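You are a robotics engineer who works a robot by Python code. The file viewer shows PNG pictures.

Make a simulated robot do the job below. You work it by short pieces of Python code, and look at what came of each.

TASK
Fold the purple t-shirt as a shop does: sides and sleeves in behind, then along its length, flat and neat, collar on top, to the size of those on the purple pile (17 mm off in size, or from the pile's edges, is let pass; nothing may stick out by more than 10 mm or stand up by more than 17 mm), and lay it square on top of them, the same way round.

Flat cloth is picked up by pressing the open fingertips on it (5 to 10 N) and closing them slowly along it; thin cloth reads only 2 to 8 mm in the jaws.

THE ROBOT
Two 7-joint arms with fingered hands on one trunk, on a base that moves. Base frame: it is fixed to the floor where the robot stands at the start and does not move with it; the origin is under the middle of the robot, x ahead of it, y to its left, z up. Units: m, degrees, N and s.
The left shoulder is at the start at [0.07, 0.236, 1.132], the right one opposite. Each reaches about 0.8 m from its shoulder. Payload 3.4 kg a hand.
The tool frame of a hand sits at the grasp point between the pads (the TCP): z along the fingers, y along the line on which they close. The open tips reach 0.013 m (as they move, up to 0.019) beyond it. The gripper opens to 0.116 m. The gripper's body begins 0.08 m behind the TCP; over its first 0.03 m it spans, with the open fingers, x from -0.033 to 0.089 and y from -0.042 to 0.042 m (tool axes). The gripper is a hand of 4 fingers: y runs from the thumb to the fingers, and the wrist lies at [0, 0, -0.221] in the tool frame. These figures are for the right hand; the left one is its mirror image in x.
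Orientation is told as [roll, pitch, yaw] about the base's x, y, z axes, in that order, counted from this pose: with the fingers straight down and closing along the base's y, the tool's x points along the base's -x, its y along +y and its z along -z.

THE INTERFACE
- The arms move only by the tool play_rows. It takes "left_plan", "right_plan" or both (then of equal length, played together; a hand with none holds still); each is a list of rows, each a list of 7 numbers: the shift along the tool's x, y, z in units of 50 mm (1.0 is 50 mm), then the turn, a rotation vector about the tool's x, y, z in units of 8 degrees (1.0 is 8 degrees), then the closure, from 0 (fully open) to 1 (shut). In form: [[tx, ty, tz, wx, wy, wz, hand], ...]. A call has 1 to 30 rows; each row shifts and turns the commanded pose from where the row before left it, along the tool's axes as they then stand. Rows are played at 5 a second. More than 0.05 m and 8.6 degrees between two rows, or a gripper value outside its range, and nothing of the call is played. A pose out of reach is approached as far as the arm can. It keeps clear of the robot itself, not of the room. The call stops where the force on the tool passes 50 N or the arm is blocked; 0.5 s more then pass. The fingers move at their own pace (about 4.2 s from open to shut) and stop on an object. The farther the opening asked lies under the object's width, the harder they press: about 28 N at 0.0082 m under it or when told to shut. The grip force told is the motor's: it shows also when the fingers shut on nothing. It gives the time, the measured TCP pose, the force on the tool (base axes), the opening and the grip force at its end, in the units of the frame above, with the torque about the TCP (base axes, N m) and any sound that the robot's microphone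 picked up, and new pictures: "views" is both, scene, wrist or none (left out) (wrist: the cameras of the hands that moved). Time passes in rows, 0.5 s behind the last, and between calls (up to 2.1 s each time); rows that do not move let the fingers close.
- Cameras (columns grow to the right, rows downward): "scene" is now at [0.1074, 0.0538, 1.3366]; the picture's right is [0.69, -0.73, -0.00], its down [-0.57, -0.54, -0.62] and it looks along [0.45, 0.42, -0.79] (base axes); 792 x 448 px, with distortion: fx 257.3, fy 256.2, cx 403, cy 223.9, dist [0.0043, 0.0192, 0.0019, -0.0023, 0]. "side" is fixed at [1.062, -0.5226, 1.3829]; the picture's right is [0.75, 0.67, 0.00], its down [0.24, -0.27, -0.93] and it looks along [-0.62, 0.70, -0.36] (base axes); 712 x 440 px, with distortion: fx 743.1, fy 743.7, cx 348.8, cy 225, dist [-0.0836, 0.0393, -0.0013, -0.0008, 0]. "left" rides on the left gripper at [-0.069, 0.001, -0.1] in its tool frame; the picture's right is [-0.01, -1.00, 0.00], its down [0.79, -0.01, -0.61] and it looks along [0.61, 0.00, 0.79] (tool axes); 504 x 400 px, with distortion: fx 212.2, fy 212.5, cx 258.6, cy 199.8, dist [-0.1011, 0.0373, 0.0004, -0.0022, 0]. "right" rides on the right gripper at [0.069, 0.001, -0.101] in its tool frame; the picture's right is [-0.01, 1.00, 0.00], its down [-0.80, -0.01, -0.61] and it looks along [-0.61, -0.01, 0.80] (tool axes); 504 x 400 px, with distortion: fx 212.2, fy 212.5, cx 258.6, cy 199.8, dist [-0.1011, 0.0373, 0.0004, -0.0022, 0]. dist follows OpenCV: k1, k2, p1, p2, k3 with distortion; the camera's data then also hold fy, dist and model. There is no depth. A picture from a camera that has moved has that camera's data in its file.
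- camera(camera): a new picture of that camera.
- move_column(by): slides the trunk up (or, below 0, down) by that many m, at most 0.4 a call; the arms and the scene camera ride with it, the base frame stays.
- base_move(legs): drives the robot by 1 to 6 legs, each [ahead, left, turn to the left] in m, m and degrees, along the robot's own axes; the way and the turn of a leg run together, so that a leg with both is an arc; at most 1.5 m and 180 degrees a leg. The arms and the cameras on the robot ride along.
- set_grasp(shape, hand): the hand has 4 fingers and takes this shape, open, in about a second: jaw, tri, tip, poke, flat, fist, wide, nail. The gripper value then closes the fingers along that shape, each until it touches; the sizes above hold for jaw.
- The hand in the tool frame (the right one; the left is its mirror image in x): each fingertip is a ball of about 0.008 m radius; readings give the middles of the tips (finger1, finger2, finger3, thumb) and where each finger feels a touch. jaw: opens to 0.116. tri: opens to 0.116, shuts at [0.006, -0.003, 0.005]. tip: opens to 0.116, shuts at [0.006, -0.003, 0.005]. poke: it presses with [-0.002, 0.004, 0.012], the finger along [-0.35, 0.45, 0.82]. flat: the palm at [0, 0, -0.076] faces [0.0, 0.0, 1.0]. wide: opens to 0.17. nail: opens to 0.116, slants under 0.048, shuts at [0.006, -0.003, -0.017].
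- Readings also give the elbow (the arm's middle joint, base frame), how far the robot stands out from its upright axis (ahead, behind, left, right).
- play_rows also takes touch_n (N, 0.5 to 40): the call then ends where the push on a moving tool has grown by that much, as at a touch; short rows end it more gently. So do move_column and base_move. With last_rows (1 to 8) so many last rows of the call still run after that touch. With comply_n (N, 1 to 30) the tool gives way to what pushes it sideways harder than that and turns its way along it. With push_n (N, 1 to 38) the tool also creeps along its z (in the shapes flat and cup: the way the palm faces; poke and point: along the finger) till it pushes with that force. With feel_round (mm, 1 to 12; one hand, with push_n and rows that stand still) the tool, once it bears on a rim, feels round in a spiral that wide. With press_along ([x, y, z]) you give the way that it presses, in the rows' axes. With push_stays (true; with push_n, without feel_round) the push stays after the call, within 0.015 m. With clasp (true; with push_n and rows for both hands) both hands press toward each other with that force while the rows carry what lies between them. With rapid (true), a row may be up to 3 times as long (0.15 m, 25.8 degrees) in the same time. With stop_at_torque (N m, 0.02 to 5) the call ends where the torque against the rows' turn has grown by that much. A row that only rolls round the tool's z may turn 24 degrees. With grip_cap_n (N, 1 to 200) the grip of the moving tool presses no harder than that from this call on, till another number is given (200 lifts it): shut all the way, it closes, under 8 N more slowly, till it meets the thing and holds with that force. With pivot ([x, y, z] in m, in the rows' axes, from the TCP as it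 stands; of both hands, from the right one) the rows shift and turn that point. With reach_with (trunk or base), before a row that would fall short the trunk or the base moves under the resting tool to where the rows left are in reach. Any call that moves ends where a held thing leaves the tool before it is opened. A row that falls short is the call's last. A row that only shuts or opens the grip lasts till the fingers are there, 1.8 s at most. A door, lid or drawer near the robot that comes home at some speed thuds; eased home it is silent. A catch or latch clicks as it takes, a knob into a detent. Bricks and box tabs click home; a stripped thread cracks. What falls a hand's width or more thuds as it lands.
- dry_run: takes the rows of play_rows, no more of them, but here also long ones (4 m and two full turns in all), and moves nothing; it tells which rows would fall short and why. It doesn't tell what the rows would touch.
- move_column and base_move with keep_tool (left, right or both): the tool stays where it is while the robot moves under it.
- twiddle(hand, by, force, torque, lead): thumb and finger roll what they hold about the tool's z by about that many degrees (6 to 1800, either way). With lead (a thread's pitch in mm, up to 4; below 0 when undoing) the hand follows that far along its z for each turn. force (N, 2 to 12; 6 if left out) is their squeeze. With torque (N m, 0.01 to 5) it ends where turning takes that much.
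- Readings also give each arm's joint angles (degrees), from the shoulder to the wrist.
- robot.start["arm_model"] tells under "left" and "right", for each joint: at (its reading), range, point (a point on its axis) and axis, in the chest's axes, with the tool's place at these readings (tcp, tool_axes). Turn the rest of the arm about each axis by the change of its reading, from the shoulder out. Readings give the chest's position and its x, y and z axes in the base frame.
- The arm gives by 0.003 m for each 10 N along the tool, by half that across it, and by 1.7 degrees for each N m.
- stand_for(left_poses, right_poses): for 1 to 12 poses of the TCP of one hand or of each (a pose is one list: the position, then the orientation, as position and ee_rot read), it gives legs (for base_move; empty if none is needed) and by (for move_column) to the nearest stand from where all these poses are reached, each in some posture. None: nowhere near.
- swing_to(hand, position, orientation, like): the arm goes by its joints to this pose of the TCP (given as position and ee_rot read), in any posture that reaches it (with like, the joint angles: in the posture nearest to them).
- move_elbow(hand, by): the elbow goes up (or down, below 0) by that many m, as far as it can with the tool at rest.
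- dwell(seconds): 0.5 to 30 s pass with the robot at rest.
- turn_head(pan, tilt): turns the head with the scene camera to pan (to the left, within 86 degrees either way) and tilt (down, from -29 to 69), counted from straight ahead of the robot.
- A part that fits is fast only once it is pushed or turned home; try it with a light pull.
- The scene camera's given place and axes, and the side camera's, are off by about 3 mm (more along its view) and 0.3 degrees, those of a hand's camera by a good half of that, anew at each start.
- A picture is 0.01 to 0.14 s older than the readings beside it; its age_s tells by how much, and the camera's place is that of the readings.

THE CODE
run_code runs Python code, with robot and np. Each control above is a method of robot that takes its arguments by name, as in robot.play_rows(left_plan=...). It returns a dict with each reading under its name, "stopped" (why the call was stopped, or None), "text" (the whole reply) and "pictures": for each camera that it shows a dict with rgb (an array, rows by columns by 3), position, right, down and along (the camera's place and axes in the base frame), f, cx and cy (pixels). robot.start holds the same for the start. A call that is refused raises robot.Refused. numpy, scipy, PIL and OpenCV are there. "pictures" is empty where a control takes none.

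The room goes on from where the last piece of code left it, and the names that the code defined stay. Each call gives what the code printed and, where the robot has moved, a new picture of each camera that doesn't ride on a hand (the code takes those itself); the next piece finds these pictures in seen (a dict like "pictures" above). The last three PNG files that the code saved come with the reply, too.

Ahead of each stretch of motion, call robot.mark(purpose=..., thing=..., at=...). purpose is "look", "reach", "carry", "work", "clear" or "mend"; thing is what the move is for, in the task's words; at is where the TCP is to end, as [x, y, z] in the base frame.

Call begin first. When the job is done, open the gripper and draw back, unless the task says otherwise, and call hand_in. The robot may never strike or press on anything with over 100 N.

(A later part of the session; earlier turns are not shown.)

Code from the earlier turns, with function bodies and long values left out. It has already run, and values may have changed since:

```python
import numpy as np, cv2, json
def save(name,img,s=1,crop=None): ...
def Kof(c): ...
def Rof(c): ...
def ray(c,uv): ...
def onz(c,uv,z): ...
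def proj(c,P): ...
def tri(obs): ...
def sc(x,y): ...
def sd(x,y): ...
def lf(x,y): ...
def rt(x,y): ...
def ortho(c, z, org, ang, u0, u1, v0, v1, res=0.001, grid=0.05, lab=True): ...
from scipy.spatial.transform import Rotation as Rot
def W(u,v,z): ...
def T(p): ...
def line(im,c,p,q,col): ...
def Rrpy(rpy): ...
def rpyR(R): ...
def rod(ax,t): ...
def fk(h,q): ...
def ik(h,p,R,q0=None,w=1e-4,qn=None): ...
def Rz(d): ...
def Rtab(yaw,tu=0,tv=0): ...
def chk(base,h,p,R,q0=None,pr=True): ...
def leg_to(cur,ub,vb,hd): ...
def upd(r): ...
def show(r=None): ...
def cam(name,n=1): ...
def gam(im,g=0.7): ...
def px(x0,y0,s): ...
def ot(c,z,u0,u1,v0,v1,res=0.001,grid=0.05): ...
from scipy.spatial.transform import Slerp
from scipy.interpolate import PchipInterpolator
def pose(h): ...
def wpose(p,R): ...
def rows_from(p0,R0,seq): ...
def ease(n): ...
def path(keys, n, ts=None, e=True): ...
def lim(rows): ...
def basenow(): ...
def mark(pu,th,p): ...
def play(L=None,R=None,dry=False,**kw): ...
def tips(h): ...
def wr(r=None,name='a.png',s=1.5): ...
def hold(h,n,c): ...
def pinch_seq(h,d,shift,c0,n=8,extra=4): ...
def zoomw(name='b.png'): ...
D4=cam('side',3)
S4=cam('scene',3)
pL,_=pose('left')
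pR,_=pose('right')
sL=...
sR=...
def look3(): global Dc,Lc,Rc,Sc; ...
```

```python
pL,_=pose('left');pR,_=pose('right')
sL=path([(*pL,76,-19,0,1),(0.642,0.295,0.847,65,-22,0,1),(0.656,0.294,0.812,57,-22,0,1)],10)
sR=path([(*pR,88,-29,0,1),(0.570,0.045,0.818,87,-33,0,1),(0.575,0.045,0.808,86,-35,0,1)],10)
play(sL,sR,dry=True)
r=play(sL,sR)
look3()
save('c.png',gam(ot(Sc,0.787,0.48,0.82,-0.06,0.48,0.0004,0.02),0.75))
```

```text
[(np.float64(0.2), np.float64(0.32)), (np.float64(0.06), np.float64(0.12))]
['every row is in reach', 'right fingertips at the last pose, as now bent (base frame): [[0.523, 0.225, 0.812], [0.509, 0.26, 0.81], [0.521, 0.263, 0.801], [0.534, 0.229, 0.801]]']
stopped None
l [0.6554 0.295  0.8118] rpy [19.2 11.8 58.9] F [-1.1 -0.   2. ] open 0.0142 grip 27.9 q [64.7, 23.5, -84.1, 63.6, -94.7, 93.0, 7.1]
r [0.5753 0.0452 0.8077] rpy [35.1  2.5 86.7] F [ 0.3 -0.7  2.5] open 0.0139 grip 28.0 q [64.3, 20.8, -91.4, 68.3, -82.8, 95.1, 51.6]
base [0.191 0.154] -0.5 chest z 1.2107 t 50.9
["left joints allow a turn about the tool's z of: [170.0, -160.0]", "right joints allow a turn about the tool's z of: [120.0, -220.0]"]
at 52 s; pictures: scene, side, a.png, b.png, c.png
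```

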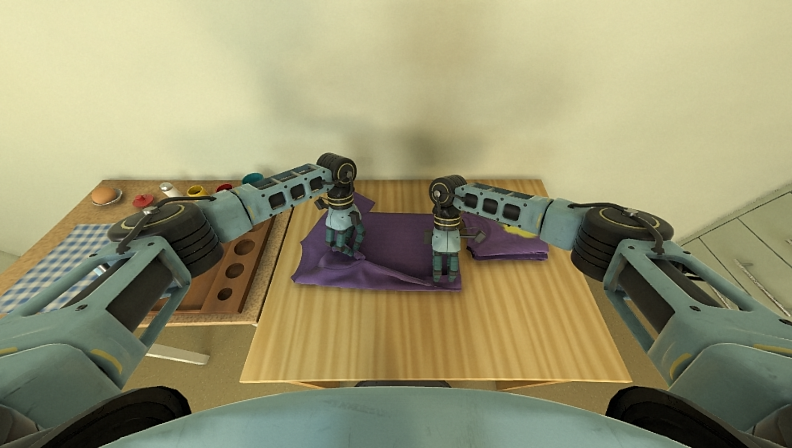

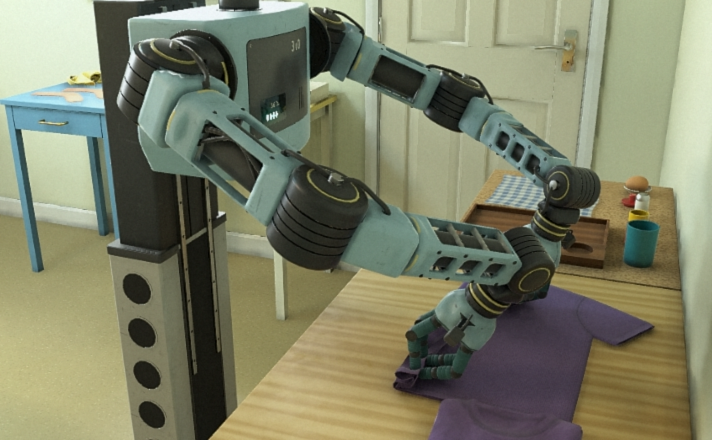

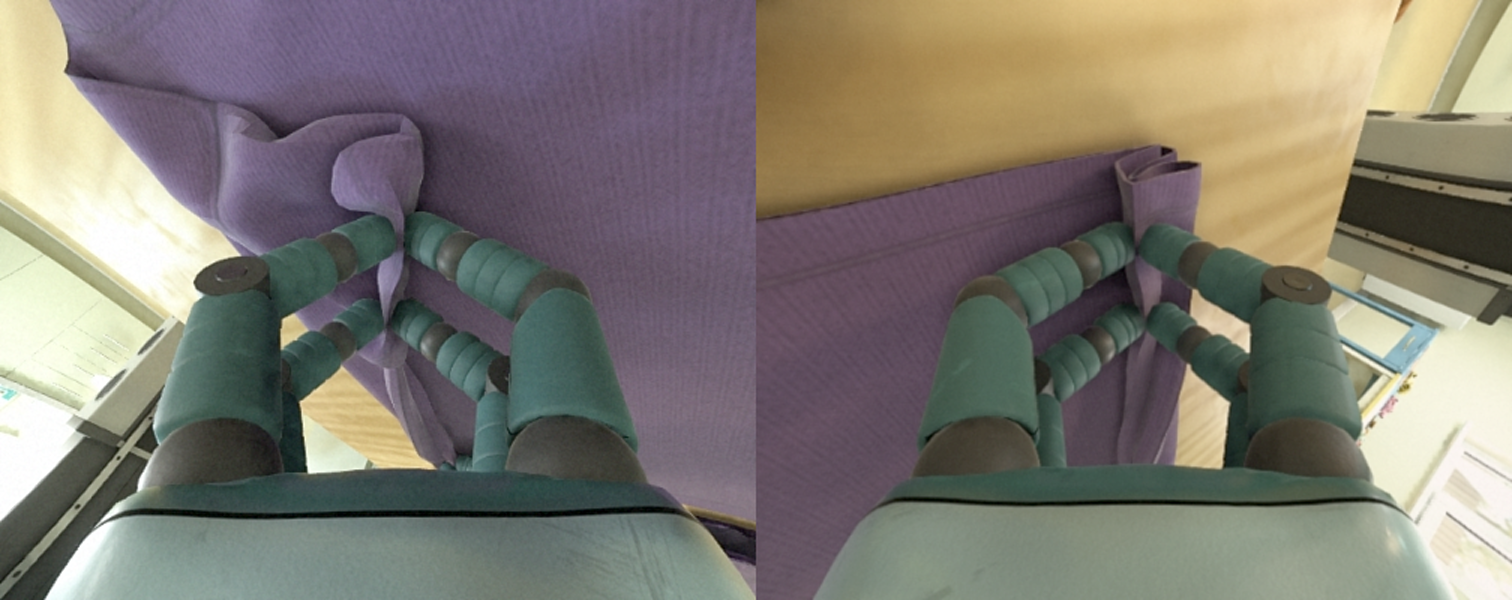

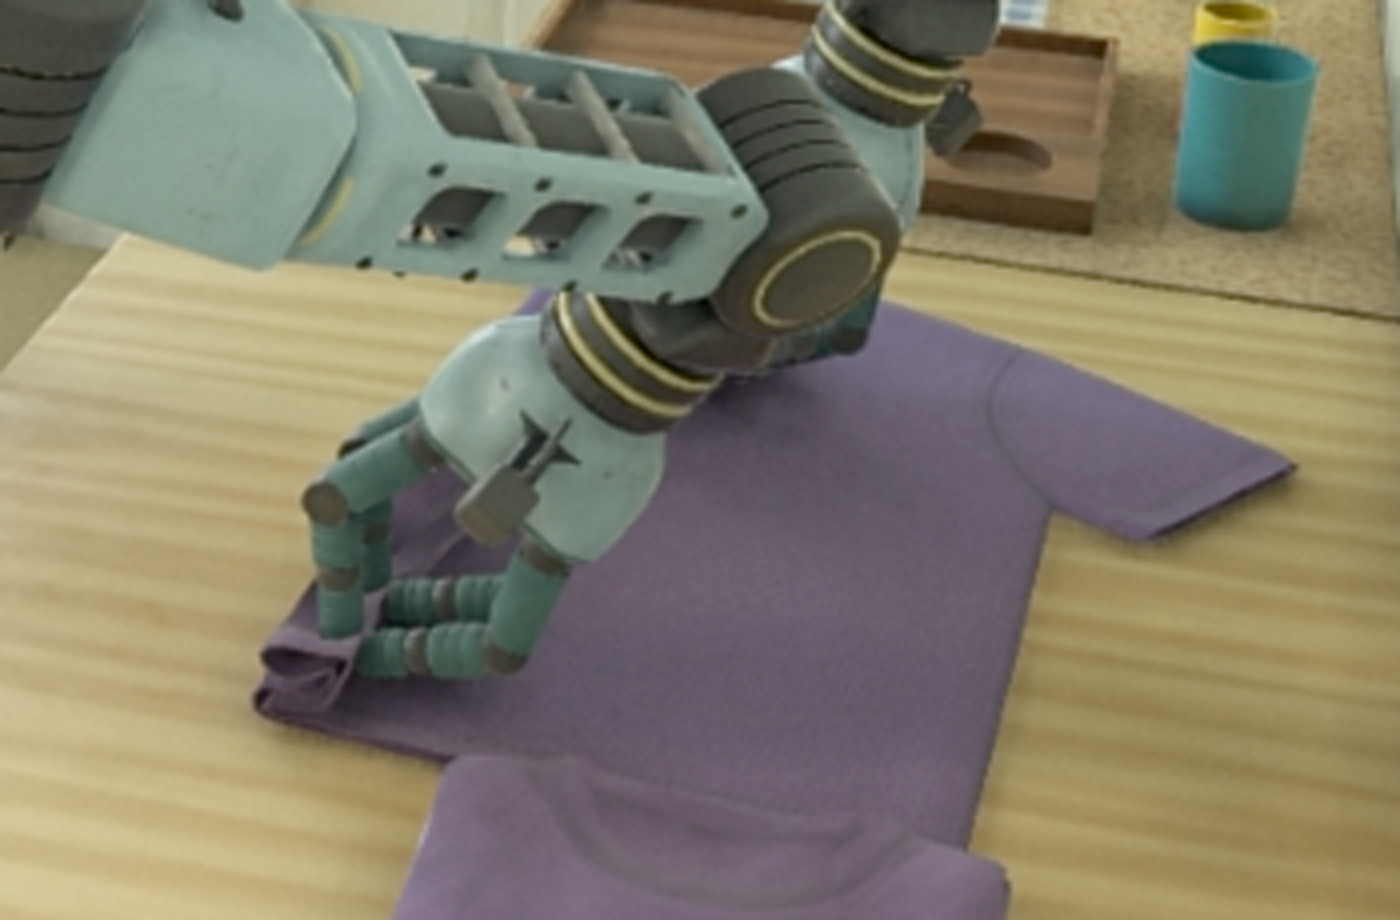

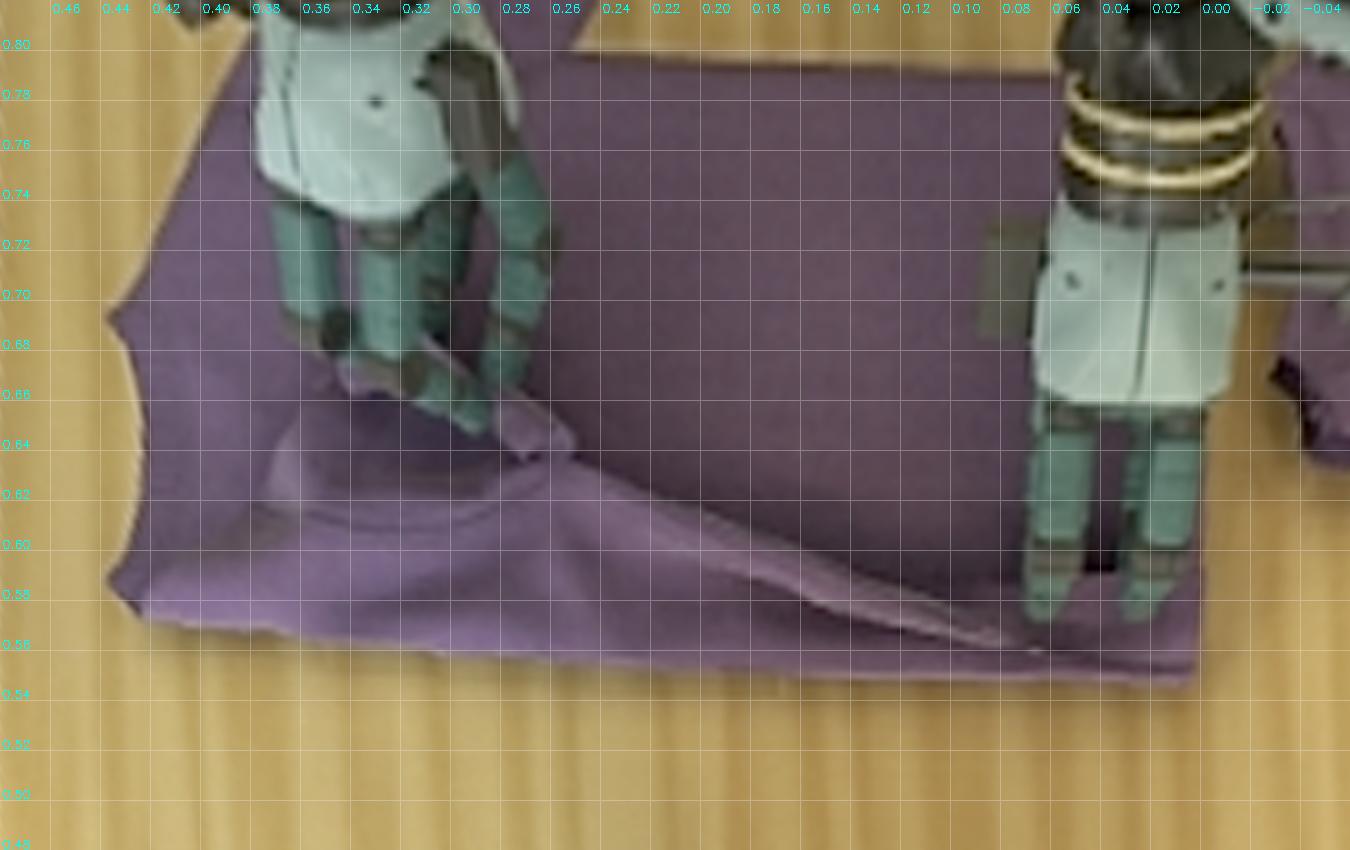

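```python
def Rflap(phi,al,tau,sg=1,hand='left'):
    # sg=+1: flap lies toward +u of its fold; pinch line slants by al, flap raised by phi, fingers lean by tau toward the fold
    f,a,t=np.radians([phi,al,tau])
    d=np.array([sg*np.sin(a)*np.cos(f),np.cos(a),np.sin(a)*np.sin(f)])
    z=np.array([-sg*np.sin(t),0,-np.cos(t)]);z=z-(z@d)*d;z/=np.linalg.norm(z)
    x=-d;return np.array([x,np.cross(z,x),z]).T
def blend(h,keys,n,e=True,ts=None):
    # keys: (pos,R,closure), starts from the present pose
    p0,R0=pose(h);P=np.array([p0]+[np.array(k[0],float) for k in keys]);ts=np.linspace(0,1,len(P)) if ts is None else np.array(ts,float)
    C=[keys[0][2]]+[k[2] for k in keys]
    t=ease(n) if e else np.arange(1,n+1)/n;t=np.clip(t,0,1)
    sl=Slerp(ts,Rot.from_matrix([R0]+[k[1] for k in keys]))
    return list(zip(PchipInterpolator(ts,P)(t),sl(t).as_matrix(),np.interp(t,ts,C)))
def arc(uf,rho,phi,v,sg=1,z0=0.786): return (uf+sg*rho*np.cos(np.radians(phi)),v,z0+rho*np.sin(np.radians(phi)))
mark('mend','near sleeve of the purple t-shirt',(0.653,0.305,0.81))
sL=blend('left',[(arc(0.553,0.106,35,0.300),Rflap(35,35,18),1),(arc(0.553,0.108,55,0.304),Rflap(55,35,13),1),(arc(0.553,0.108,70,0.306),Rflap(70,35,10),1)],13)
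sR=blend('right',[((0.560,0.044,0.822),Rtab(87,-30),1)],13)
play(sL,sR,dry=True)
r=play(sL,sR)
look3()
save('b.png',gam(ot(Sc,0.787,0.48,0.82,-0.06,0.48,0.0004,0.02),0.75))
```

```text
[(np.float64(0.23), np.float64(0.98)), (np.float64(0.04), np.float64(0.06))]
['every row is in reach', 'right fingertips at the last pose, as now bent (base frame): [[0.509, 0.218, 0.825], [0.495, 0.254, 0.824], [0.507, 0.257, 0.816], [0.521, 0.223, 0.816]]']
stopped None
l [0.5901 0.3053 0.8872] rpy [ 11.6 -32.7  76.7] F [-0.3  0.4  0.2] open 0.0142 grip 28.2 q [85.1, 20.7, -109.4, 98.2, -99.6, 104.3, 70.1]
r [0.5602 0.0438 0.822 ] rpy [30.1  1.3 87. ] F [-0.8 -0.2  2.1] open 0.0139 grip 28.0 q [65.3, 27.5, -91.3, 82.6, -85.4, 91.5, 58.2]
base [0.191 0.154] -0.5 chest z 1.211 t 56.2
["left joints allow a turn about the tool's z of: [240.0, -100.0]", "right joints allow a turn about the tool's z of: [110.0, -230.0]"]
at 58 s; pictures: scene, side, a.png, b.png
```

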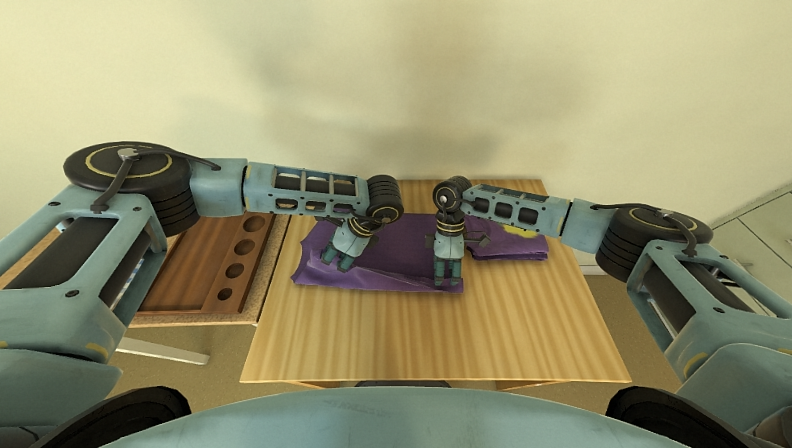

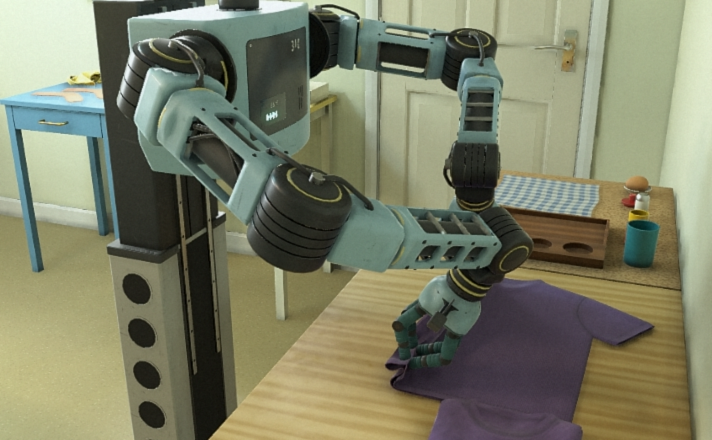

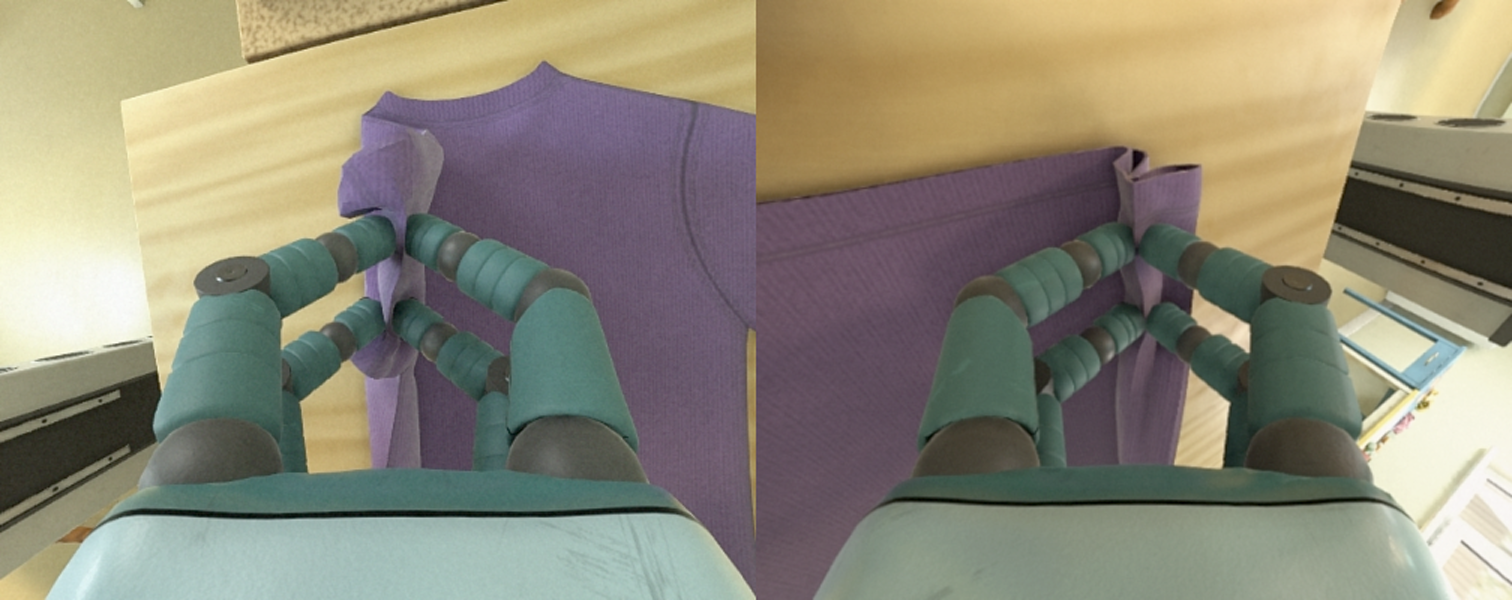

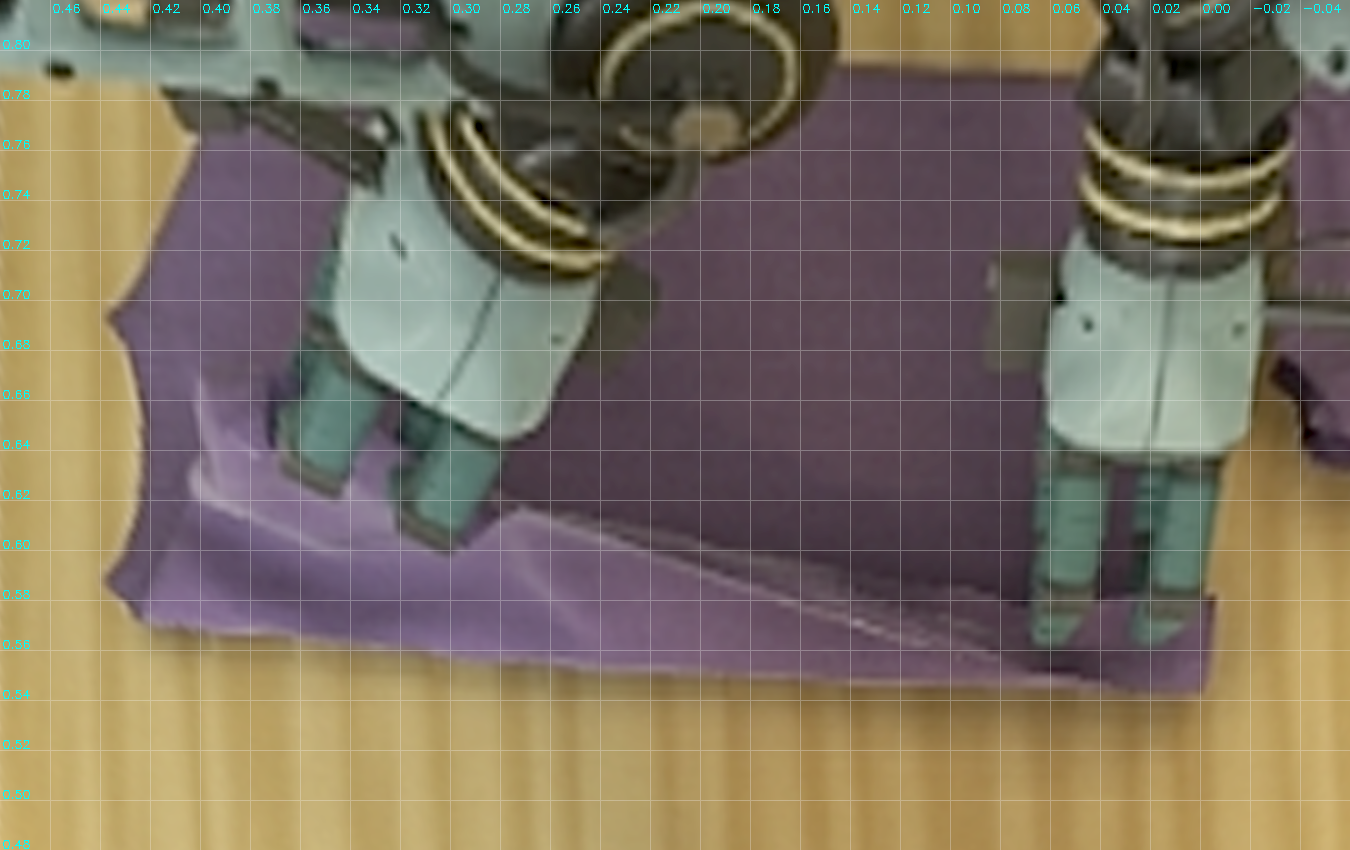

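```python
sL=blend('left',[((0.555,0.306,0.893),Rflap(88,30,8),1),((0.522,0.306,0.884),Rflap(105,26,5),1)],9)
play(sL,None,dry=True)
r=play(sL,None)
look3()
save('b.png',gam(ot(Sc,0.787,0.48,0.82,-0.06,0.48,0.0004,0.02),0.75))
```

```text
[(np.float64(0.19), np.float64(0.38))]
['every row is in reach']
stopped None
l [0.5215 0.3061 0.8838] rpy [  5.5 -24.9  97. ] F [-0.3  0.   0.7] open 0.0142 grip 28.1 q [85.9, 31.0, -109.4, 115.3, -95.7, 96.7, 94.7]
r [0.5602 0.0439 0.822 ] rpy [30.1  1.4 87. ] F [-0.5 -0.7  2.2] open 0.0139 grip 27.8 q [65.3, 27.5, -91.3, 82.6, -85.4, 91.6, 58.1]
base [0.191 0.154] -0.5 chest z 1.2107 t 62.5
["left joints allow a turn about the tool's z of: [260.0, -80.0]"]
at 64 s; pictures: scene, side, a.png, b.png
```

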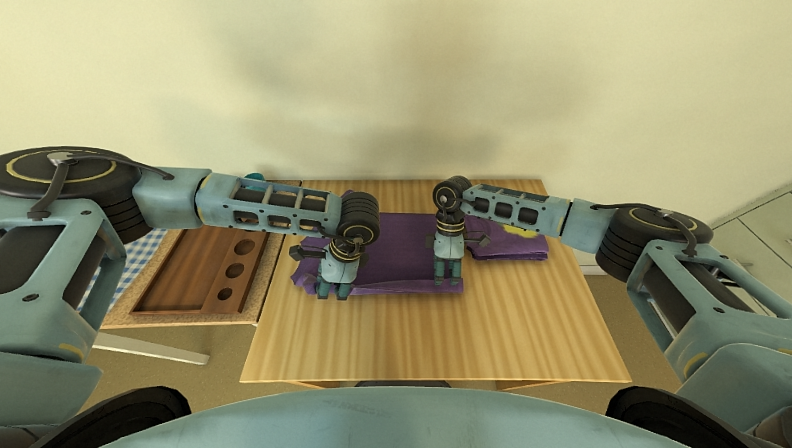

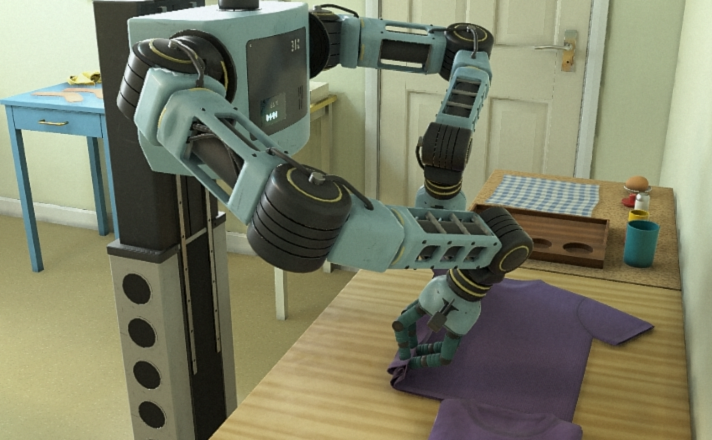

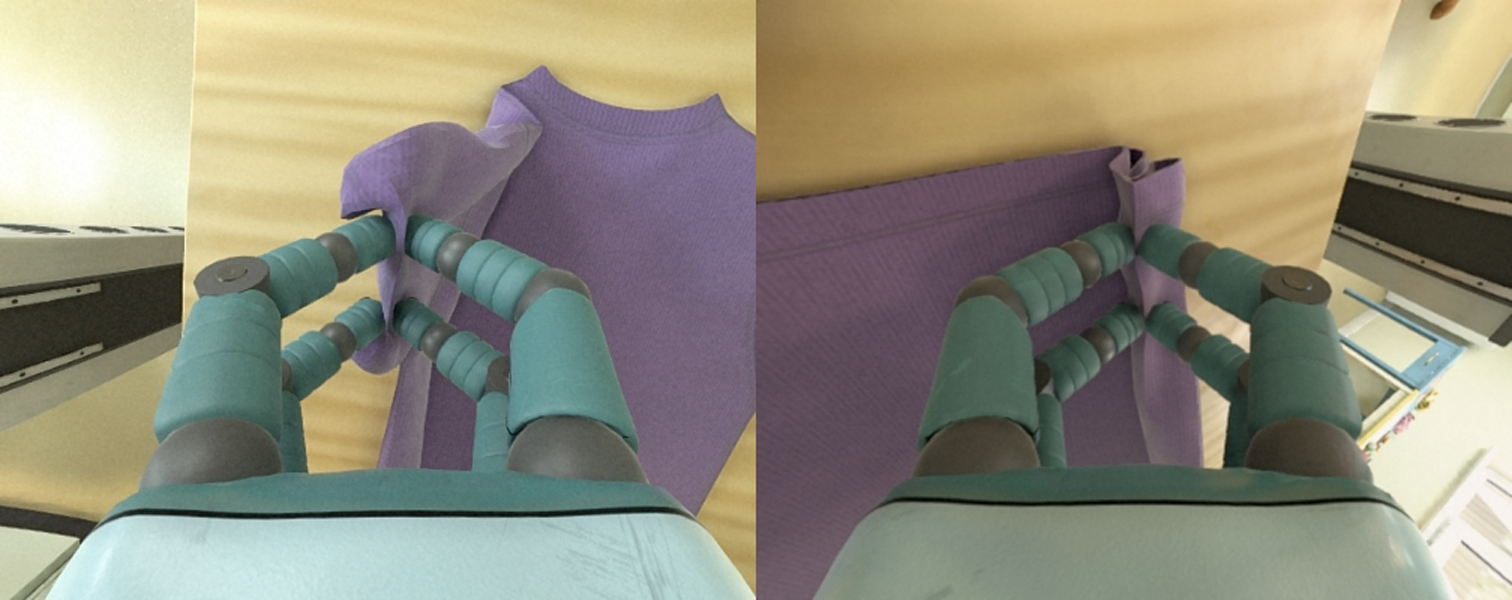

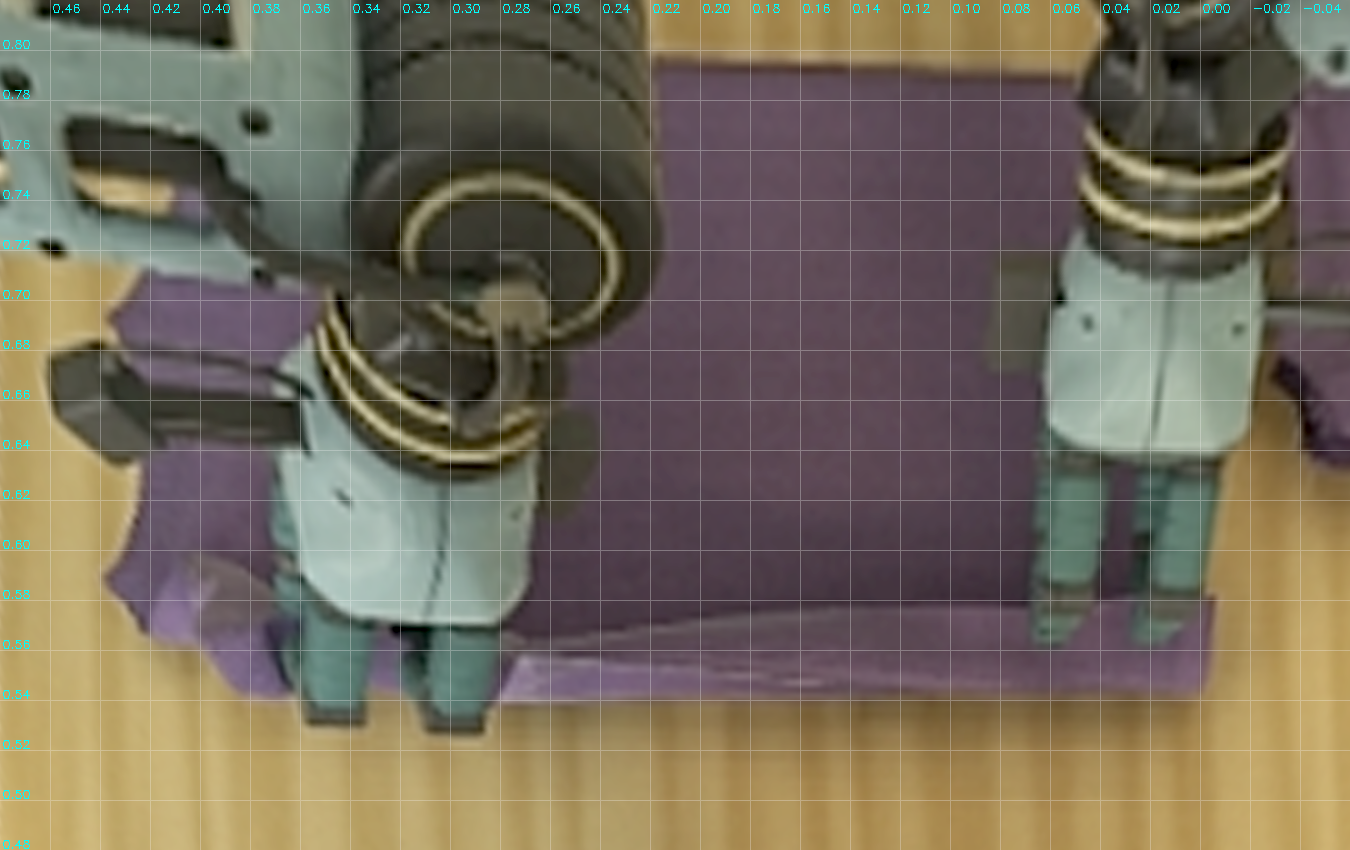

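```python
sL=blend('left',[((0.490,0.302,0.864),Rflap(128,27,2),1)],5)
r=play(sL,None)
look3()
save('b.png',gam(ot(Lc,0.787,0.46,0.72,0.2,0.48,0.0004,0.02),0.75))
```

```text
stopped None
l [0.4906 0.3023 0.8642] rpy [  2.2 -21.1 107.4] F [ 0.4 -0.4  0.4] open 0.0139 grip 27.7 q [82.8, 34.4, -110.5, 121.7, -100.0, 92.0, 108.2]
r [0.5602 0.044  0.822 ] rpy [30.1  1.4 87. ] F [-0.5 -0.5  2.1] open 0.0139 grip 28.2 q [65.3, 27.5, -91.3, 82.6, -85.4, 91.6, 58.1]
base [0.191 0.154] -0.5 chest z 1.2107 t 67.9
["left joints allow a turn about the tool's z of: [280.0, -60.0]"]
at 70 s; pictures: scene, side, a.png, b.png
```

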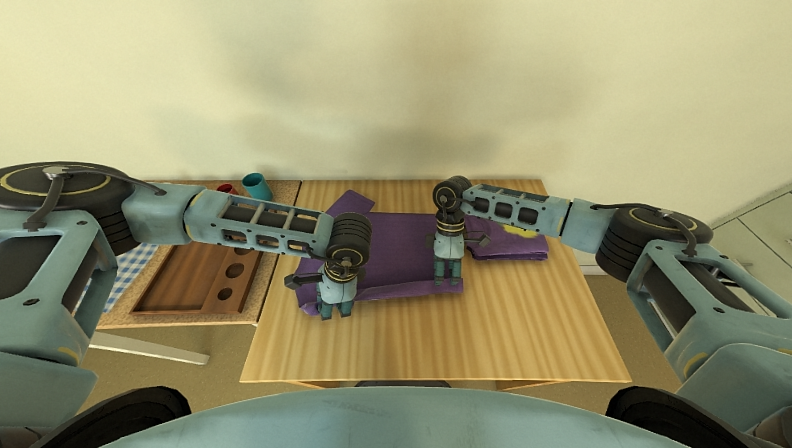

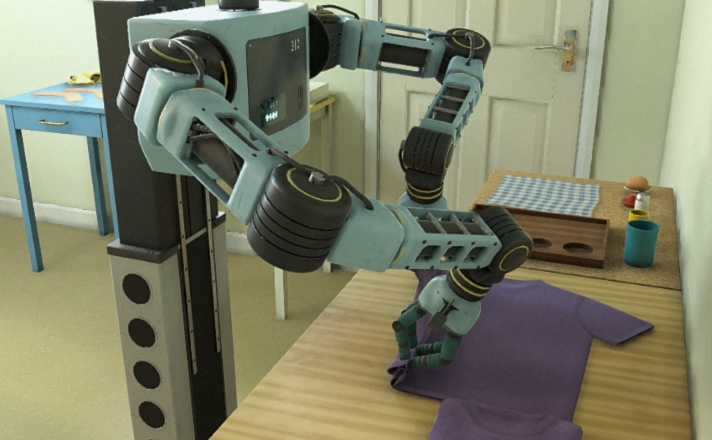

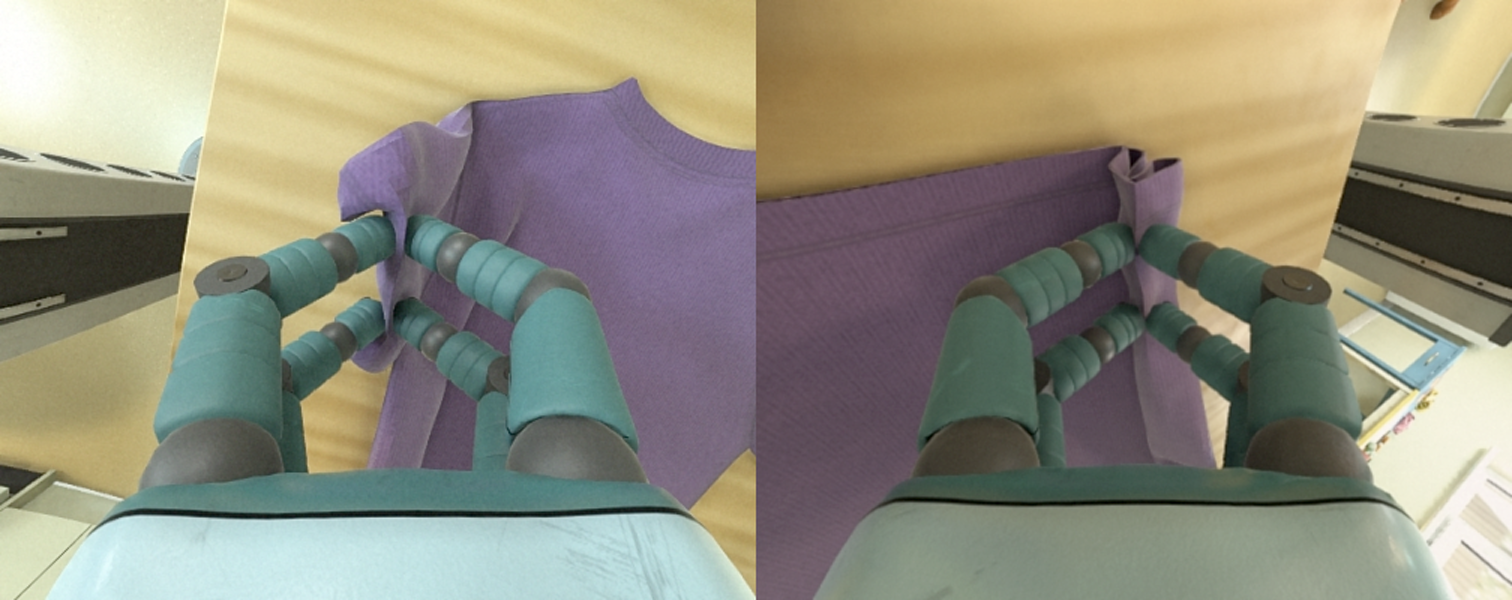

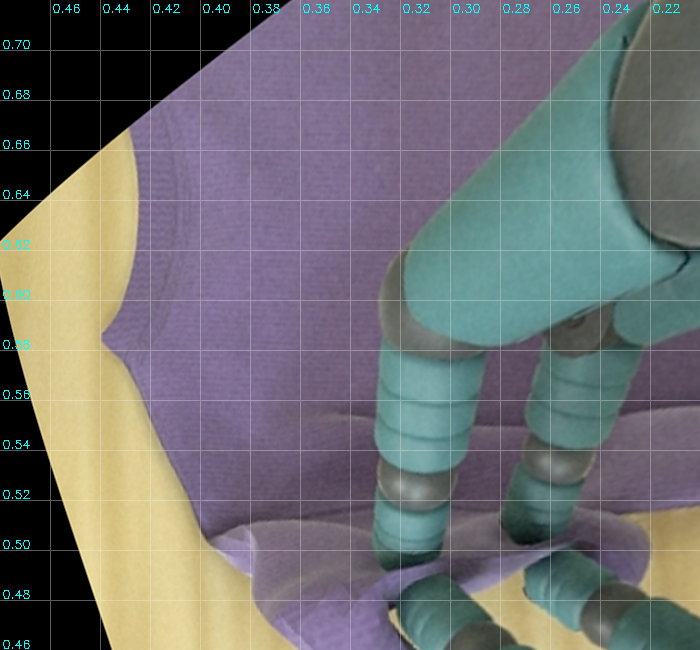

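```python
mark('work','near sleeve and side of the purple t-shirt',(0.65,0.305,0.81))
sL=blend('left',[((0.520,0.303,0.879),Rflap(108,25,5),1),((0.555,0.304,0.881),Rflap(88,25,9),1),((0.586,0.305,0.862),Rflap(62,28,14),1),((0.616,0.306,0.838),Rflap(35,31,20),1)],16)
sR=blend('right',[((0.560,0.044,0.821),Rtab(87,-31),1),((0.565,0.044,0.811),Rtab(86,-35),1)],16)
play(sL,sR,dry=True)
r=play(sL,sR)
look3()
save('b.png',gam(ot(Sc,0.787,0.48,0.82,-0.06,0.48,0.0004,0.02),0.75))
```

```text
[(np.float64(0.23), np.float64(0.46)), (np.float64(0.04), np.float64(0.08))]
['every row is in reach', 'right fingertips at the last pose, as now bent (base frame): [[0.514, 0.22, 0.815], [0.5, 0.256, 0.813], [0.512, 0.259, 0.805], [0.525, 0.224, 0.804]]']
stopped None
l [0.6153 0.306  0.8382] rpy [ 19.7 -17.2  63.7] F [-1.  -0.1  0.5] open 0.0139 grip 27.8 q [81.7, 22.4, -110.1, 87.1, -96.5, 92.4, 44.5]
r [0.5646 0.0438 0.811 ] rpy [34.7  2.3 87.1] F [-0.1 -0.9  2. ] open 0.0139 grip 27.5 q [64.2, 23.1, -91.5, 73.2, -83.1, 94.4, 53.7]
base [0.191 0.154] -0.5 chest z 1.2107 t 73.6
["left joints allow a turn about the tool's z of: [210.0, -130.0]", "right joints allow a turn about the tool's z of: [120.0, -220.0]"]
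at 74 s; pictures: scene, side, a.png, b.png
```

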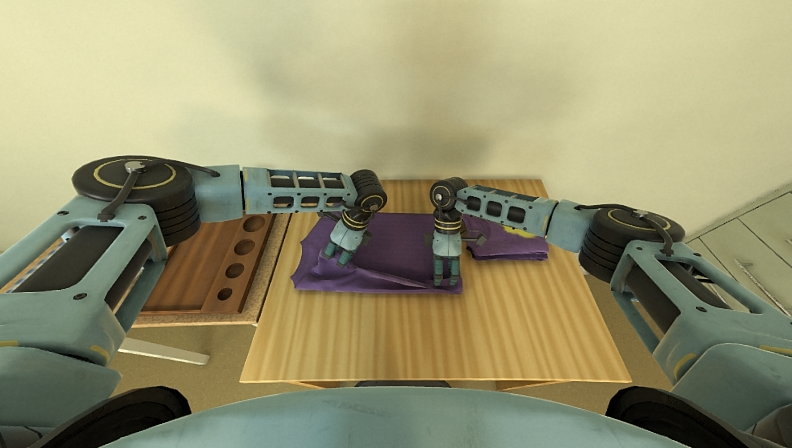

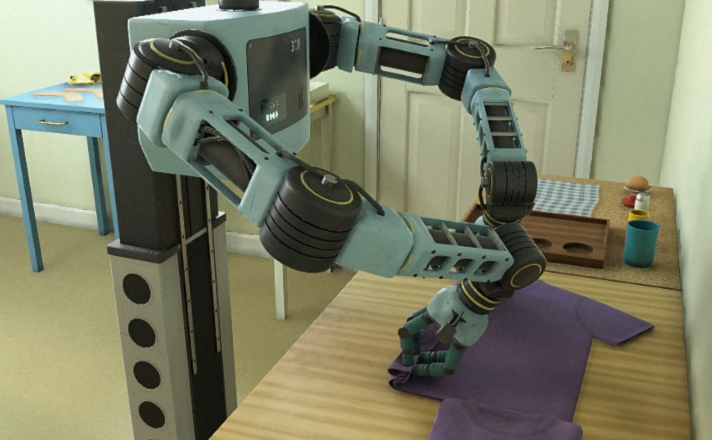

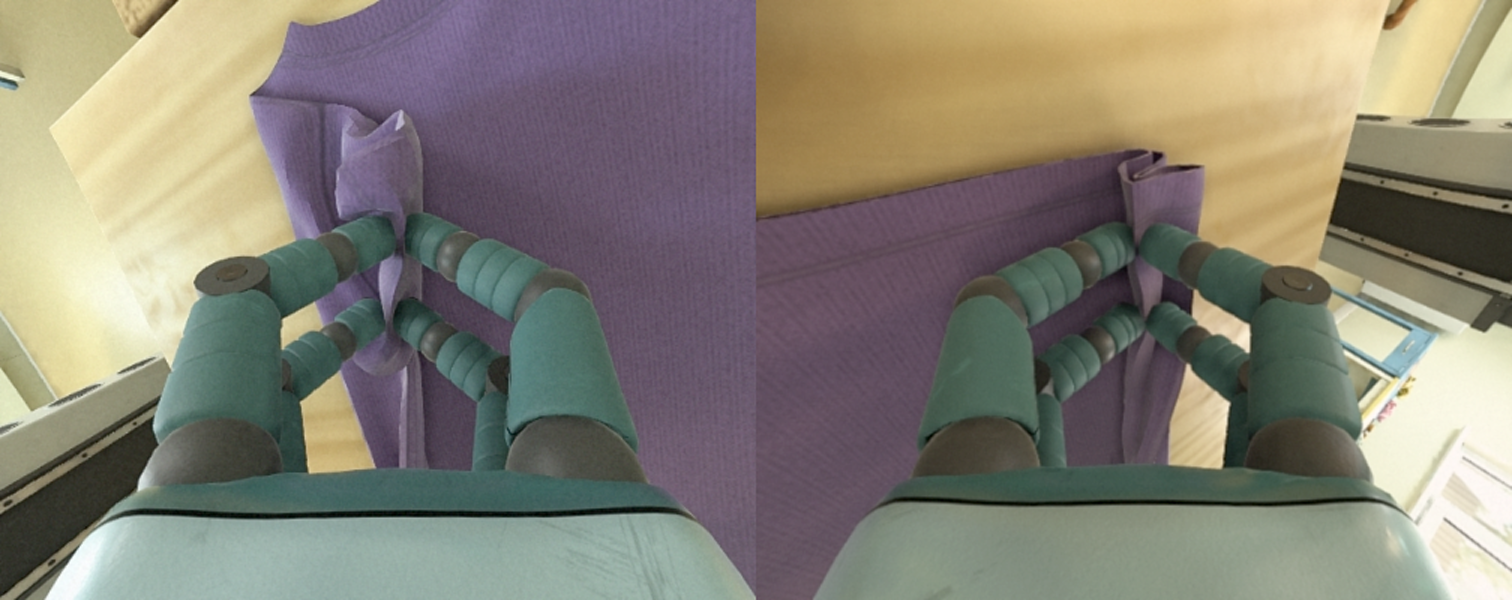

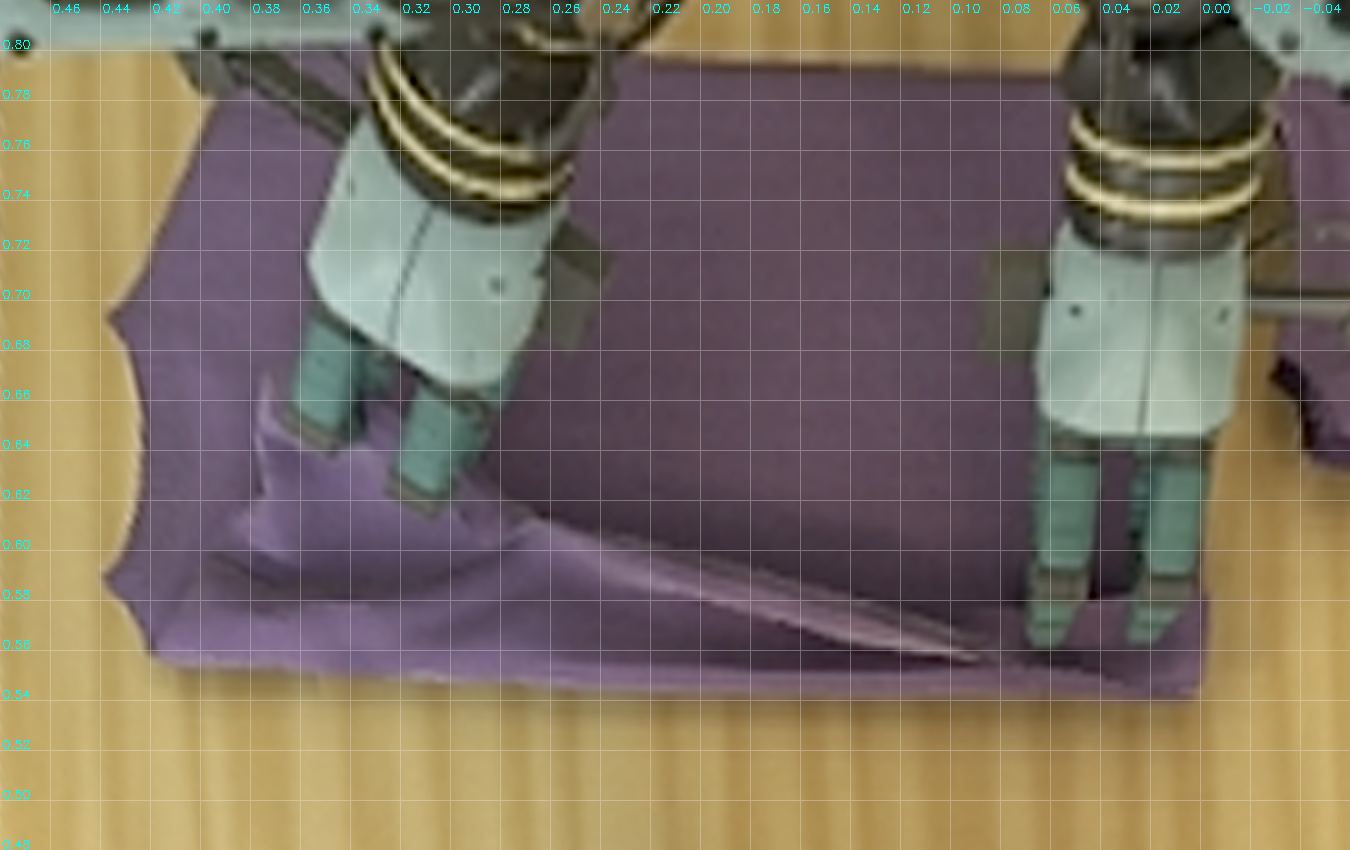

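```python
sL=blend('left',[((0.633,0.306,0.822),Rflap(18,32,23),1),((0.646,0.305,0.811),Rflap(0,33,25),1)],6)
sR=blend('right',[((0.569,0.044,0.810),Rtab(86,-35),1)],6)
r=play(sL,sR)
mark('clear','near side of the purple t-shirt',(0.575,0.044,0.835))
sR=blend('right',[((0.570,0.044,0.815),Rtab(86,-33),1),((0.574,0.044,0.835),Rtab(86,-25),1)],12)
sR=[(p,R,max(0.52,1-0.05*(i+1))) for i,(p,R,c) in enumerate(sR)]
r=play(None,sR)
look3()
save('c.png',gam(ot(Sc,0.787,0.48,0.82,-0.06,0.48,0.0004,0.02),0.75))
```

```text
stopped None
l [0.6466 0.3052 0.8114] rpy [21.3  0.  57.2] F [ 0.1 -0.4  0.8] open 0.0139 grip 28.0 q [76.4, 22.2, -105.3, 70.8, -89.1, 87.0, 17.4]
r [0.5691 0.0445 0.8102] rpy [34.7  2.3 86.6] F [-0.3 -1.3  2.4] open 0.0139 grip 28.0 q [64.2, 22.5, -91.4, 71.7, -83.0, 94.5, 53.3]
base [0.191 0.154] -0.5 chest z 1.2107 t 75.4
["left joints allow a turn about the tool's z of: [180.0, -150.0]", "right joints allow a turn about the tool's z of: [120.0, -220.0]"]
stopped None
l [0.6467 0.3051 0.8113] rpy [21.3 -0.1 57.2] F [-0.7  0.1  0.8] open 0.0139 grip 28.0 q [76.4, 22.2, -105.3, 70.8, -89.2, 86.9, 17.5]
r [0.5738 0.0431 0.8348] rpy [25.1  1.8 86.2] F [-1.  -0.7  1.5] open 0.0554 grip 0.1 q [67.5, 29.1, -91.0, 86.5, -87.9, 90.5, 61.3]
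base [0.191 0.154] -0.5 chest z 1.2107 t 78.2
["right joints allow a turn about the tool's z of: [110.0, -230.0]"]
at 78 s; pictures: scene, side, a.png, b.png, c.png
```

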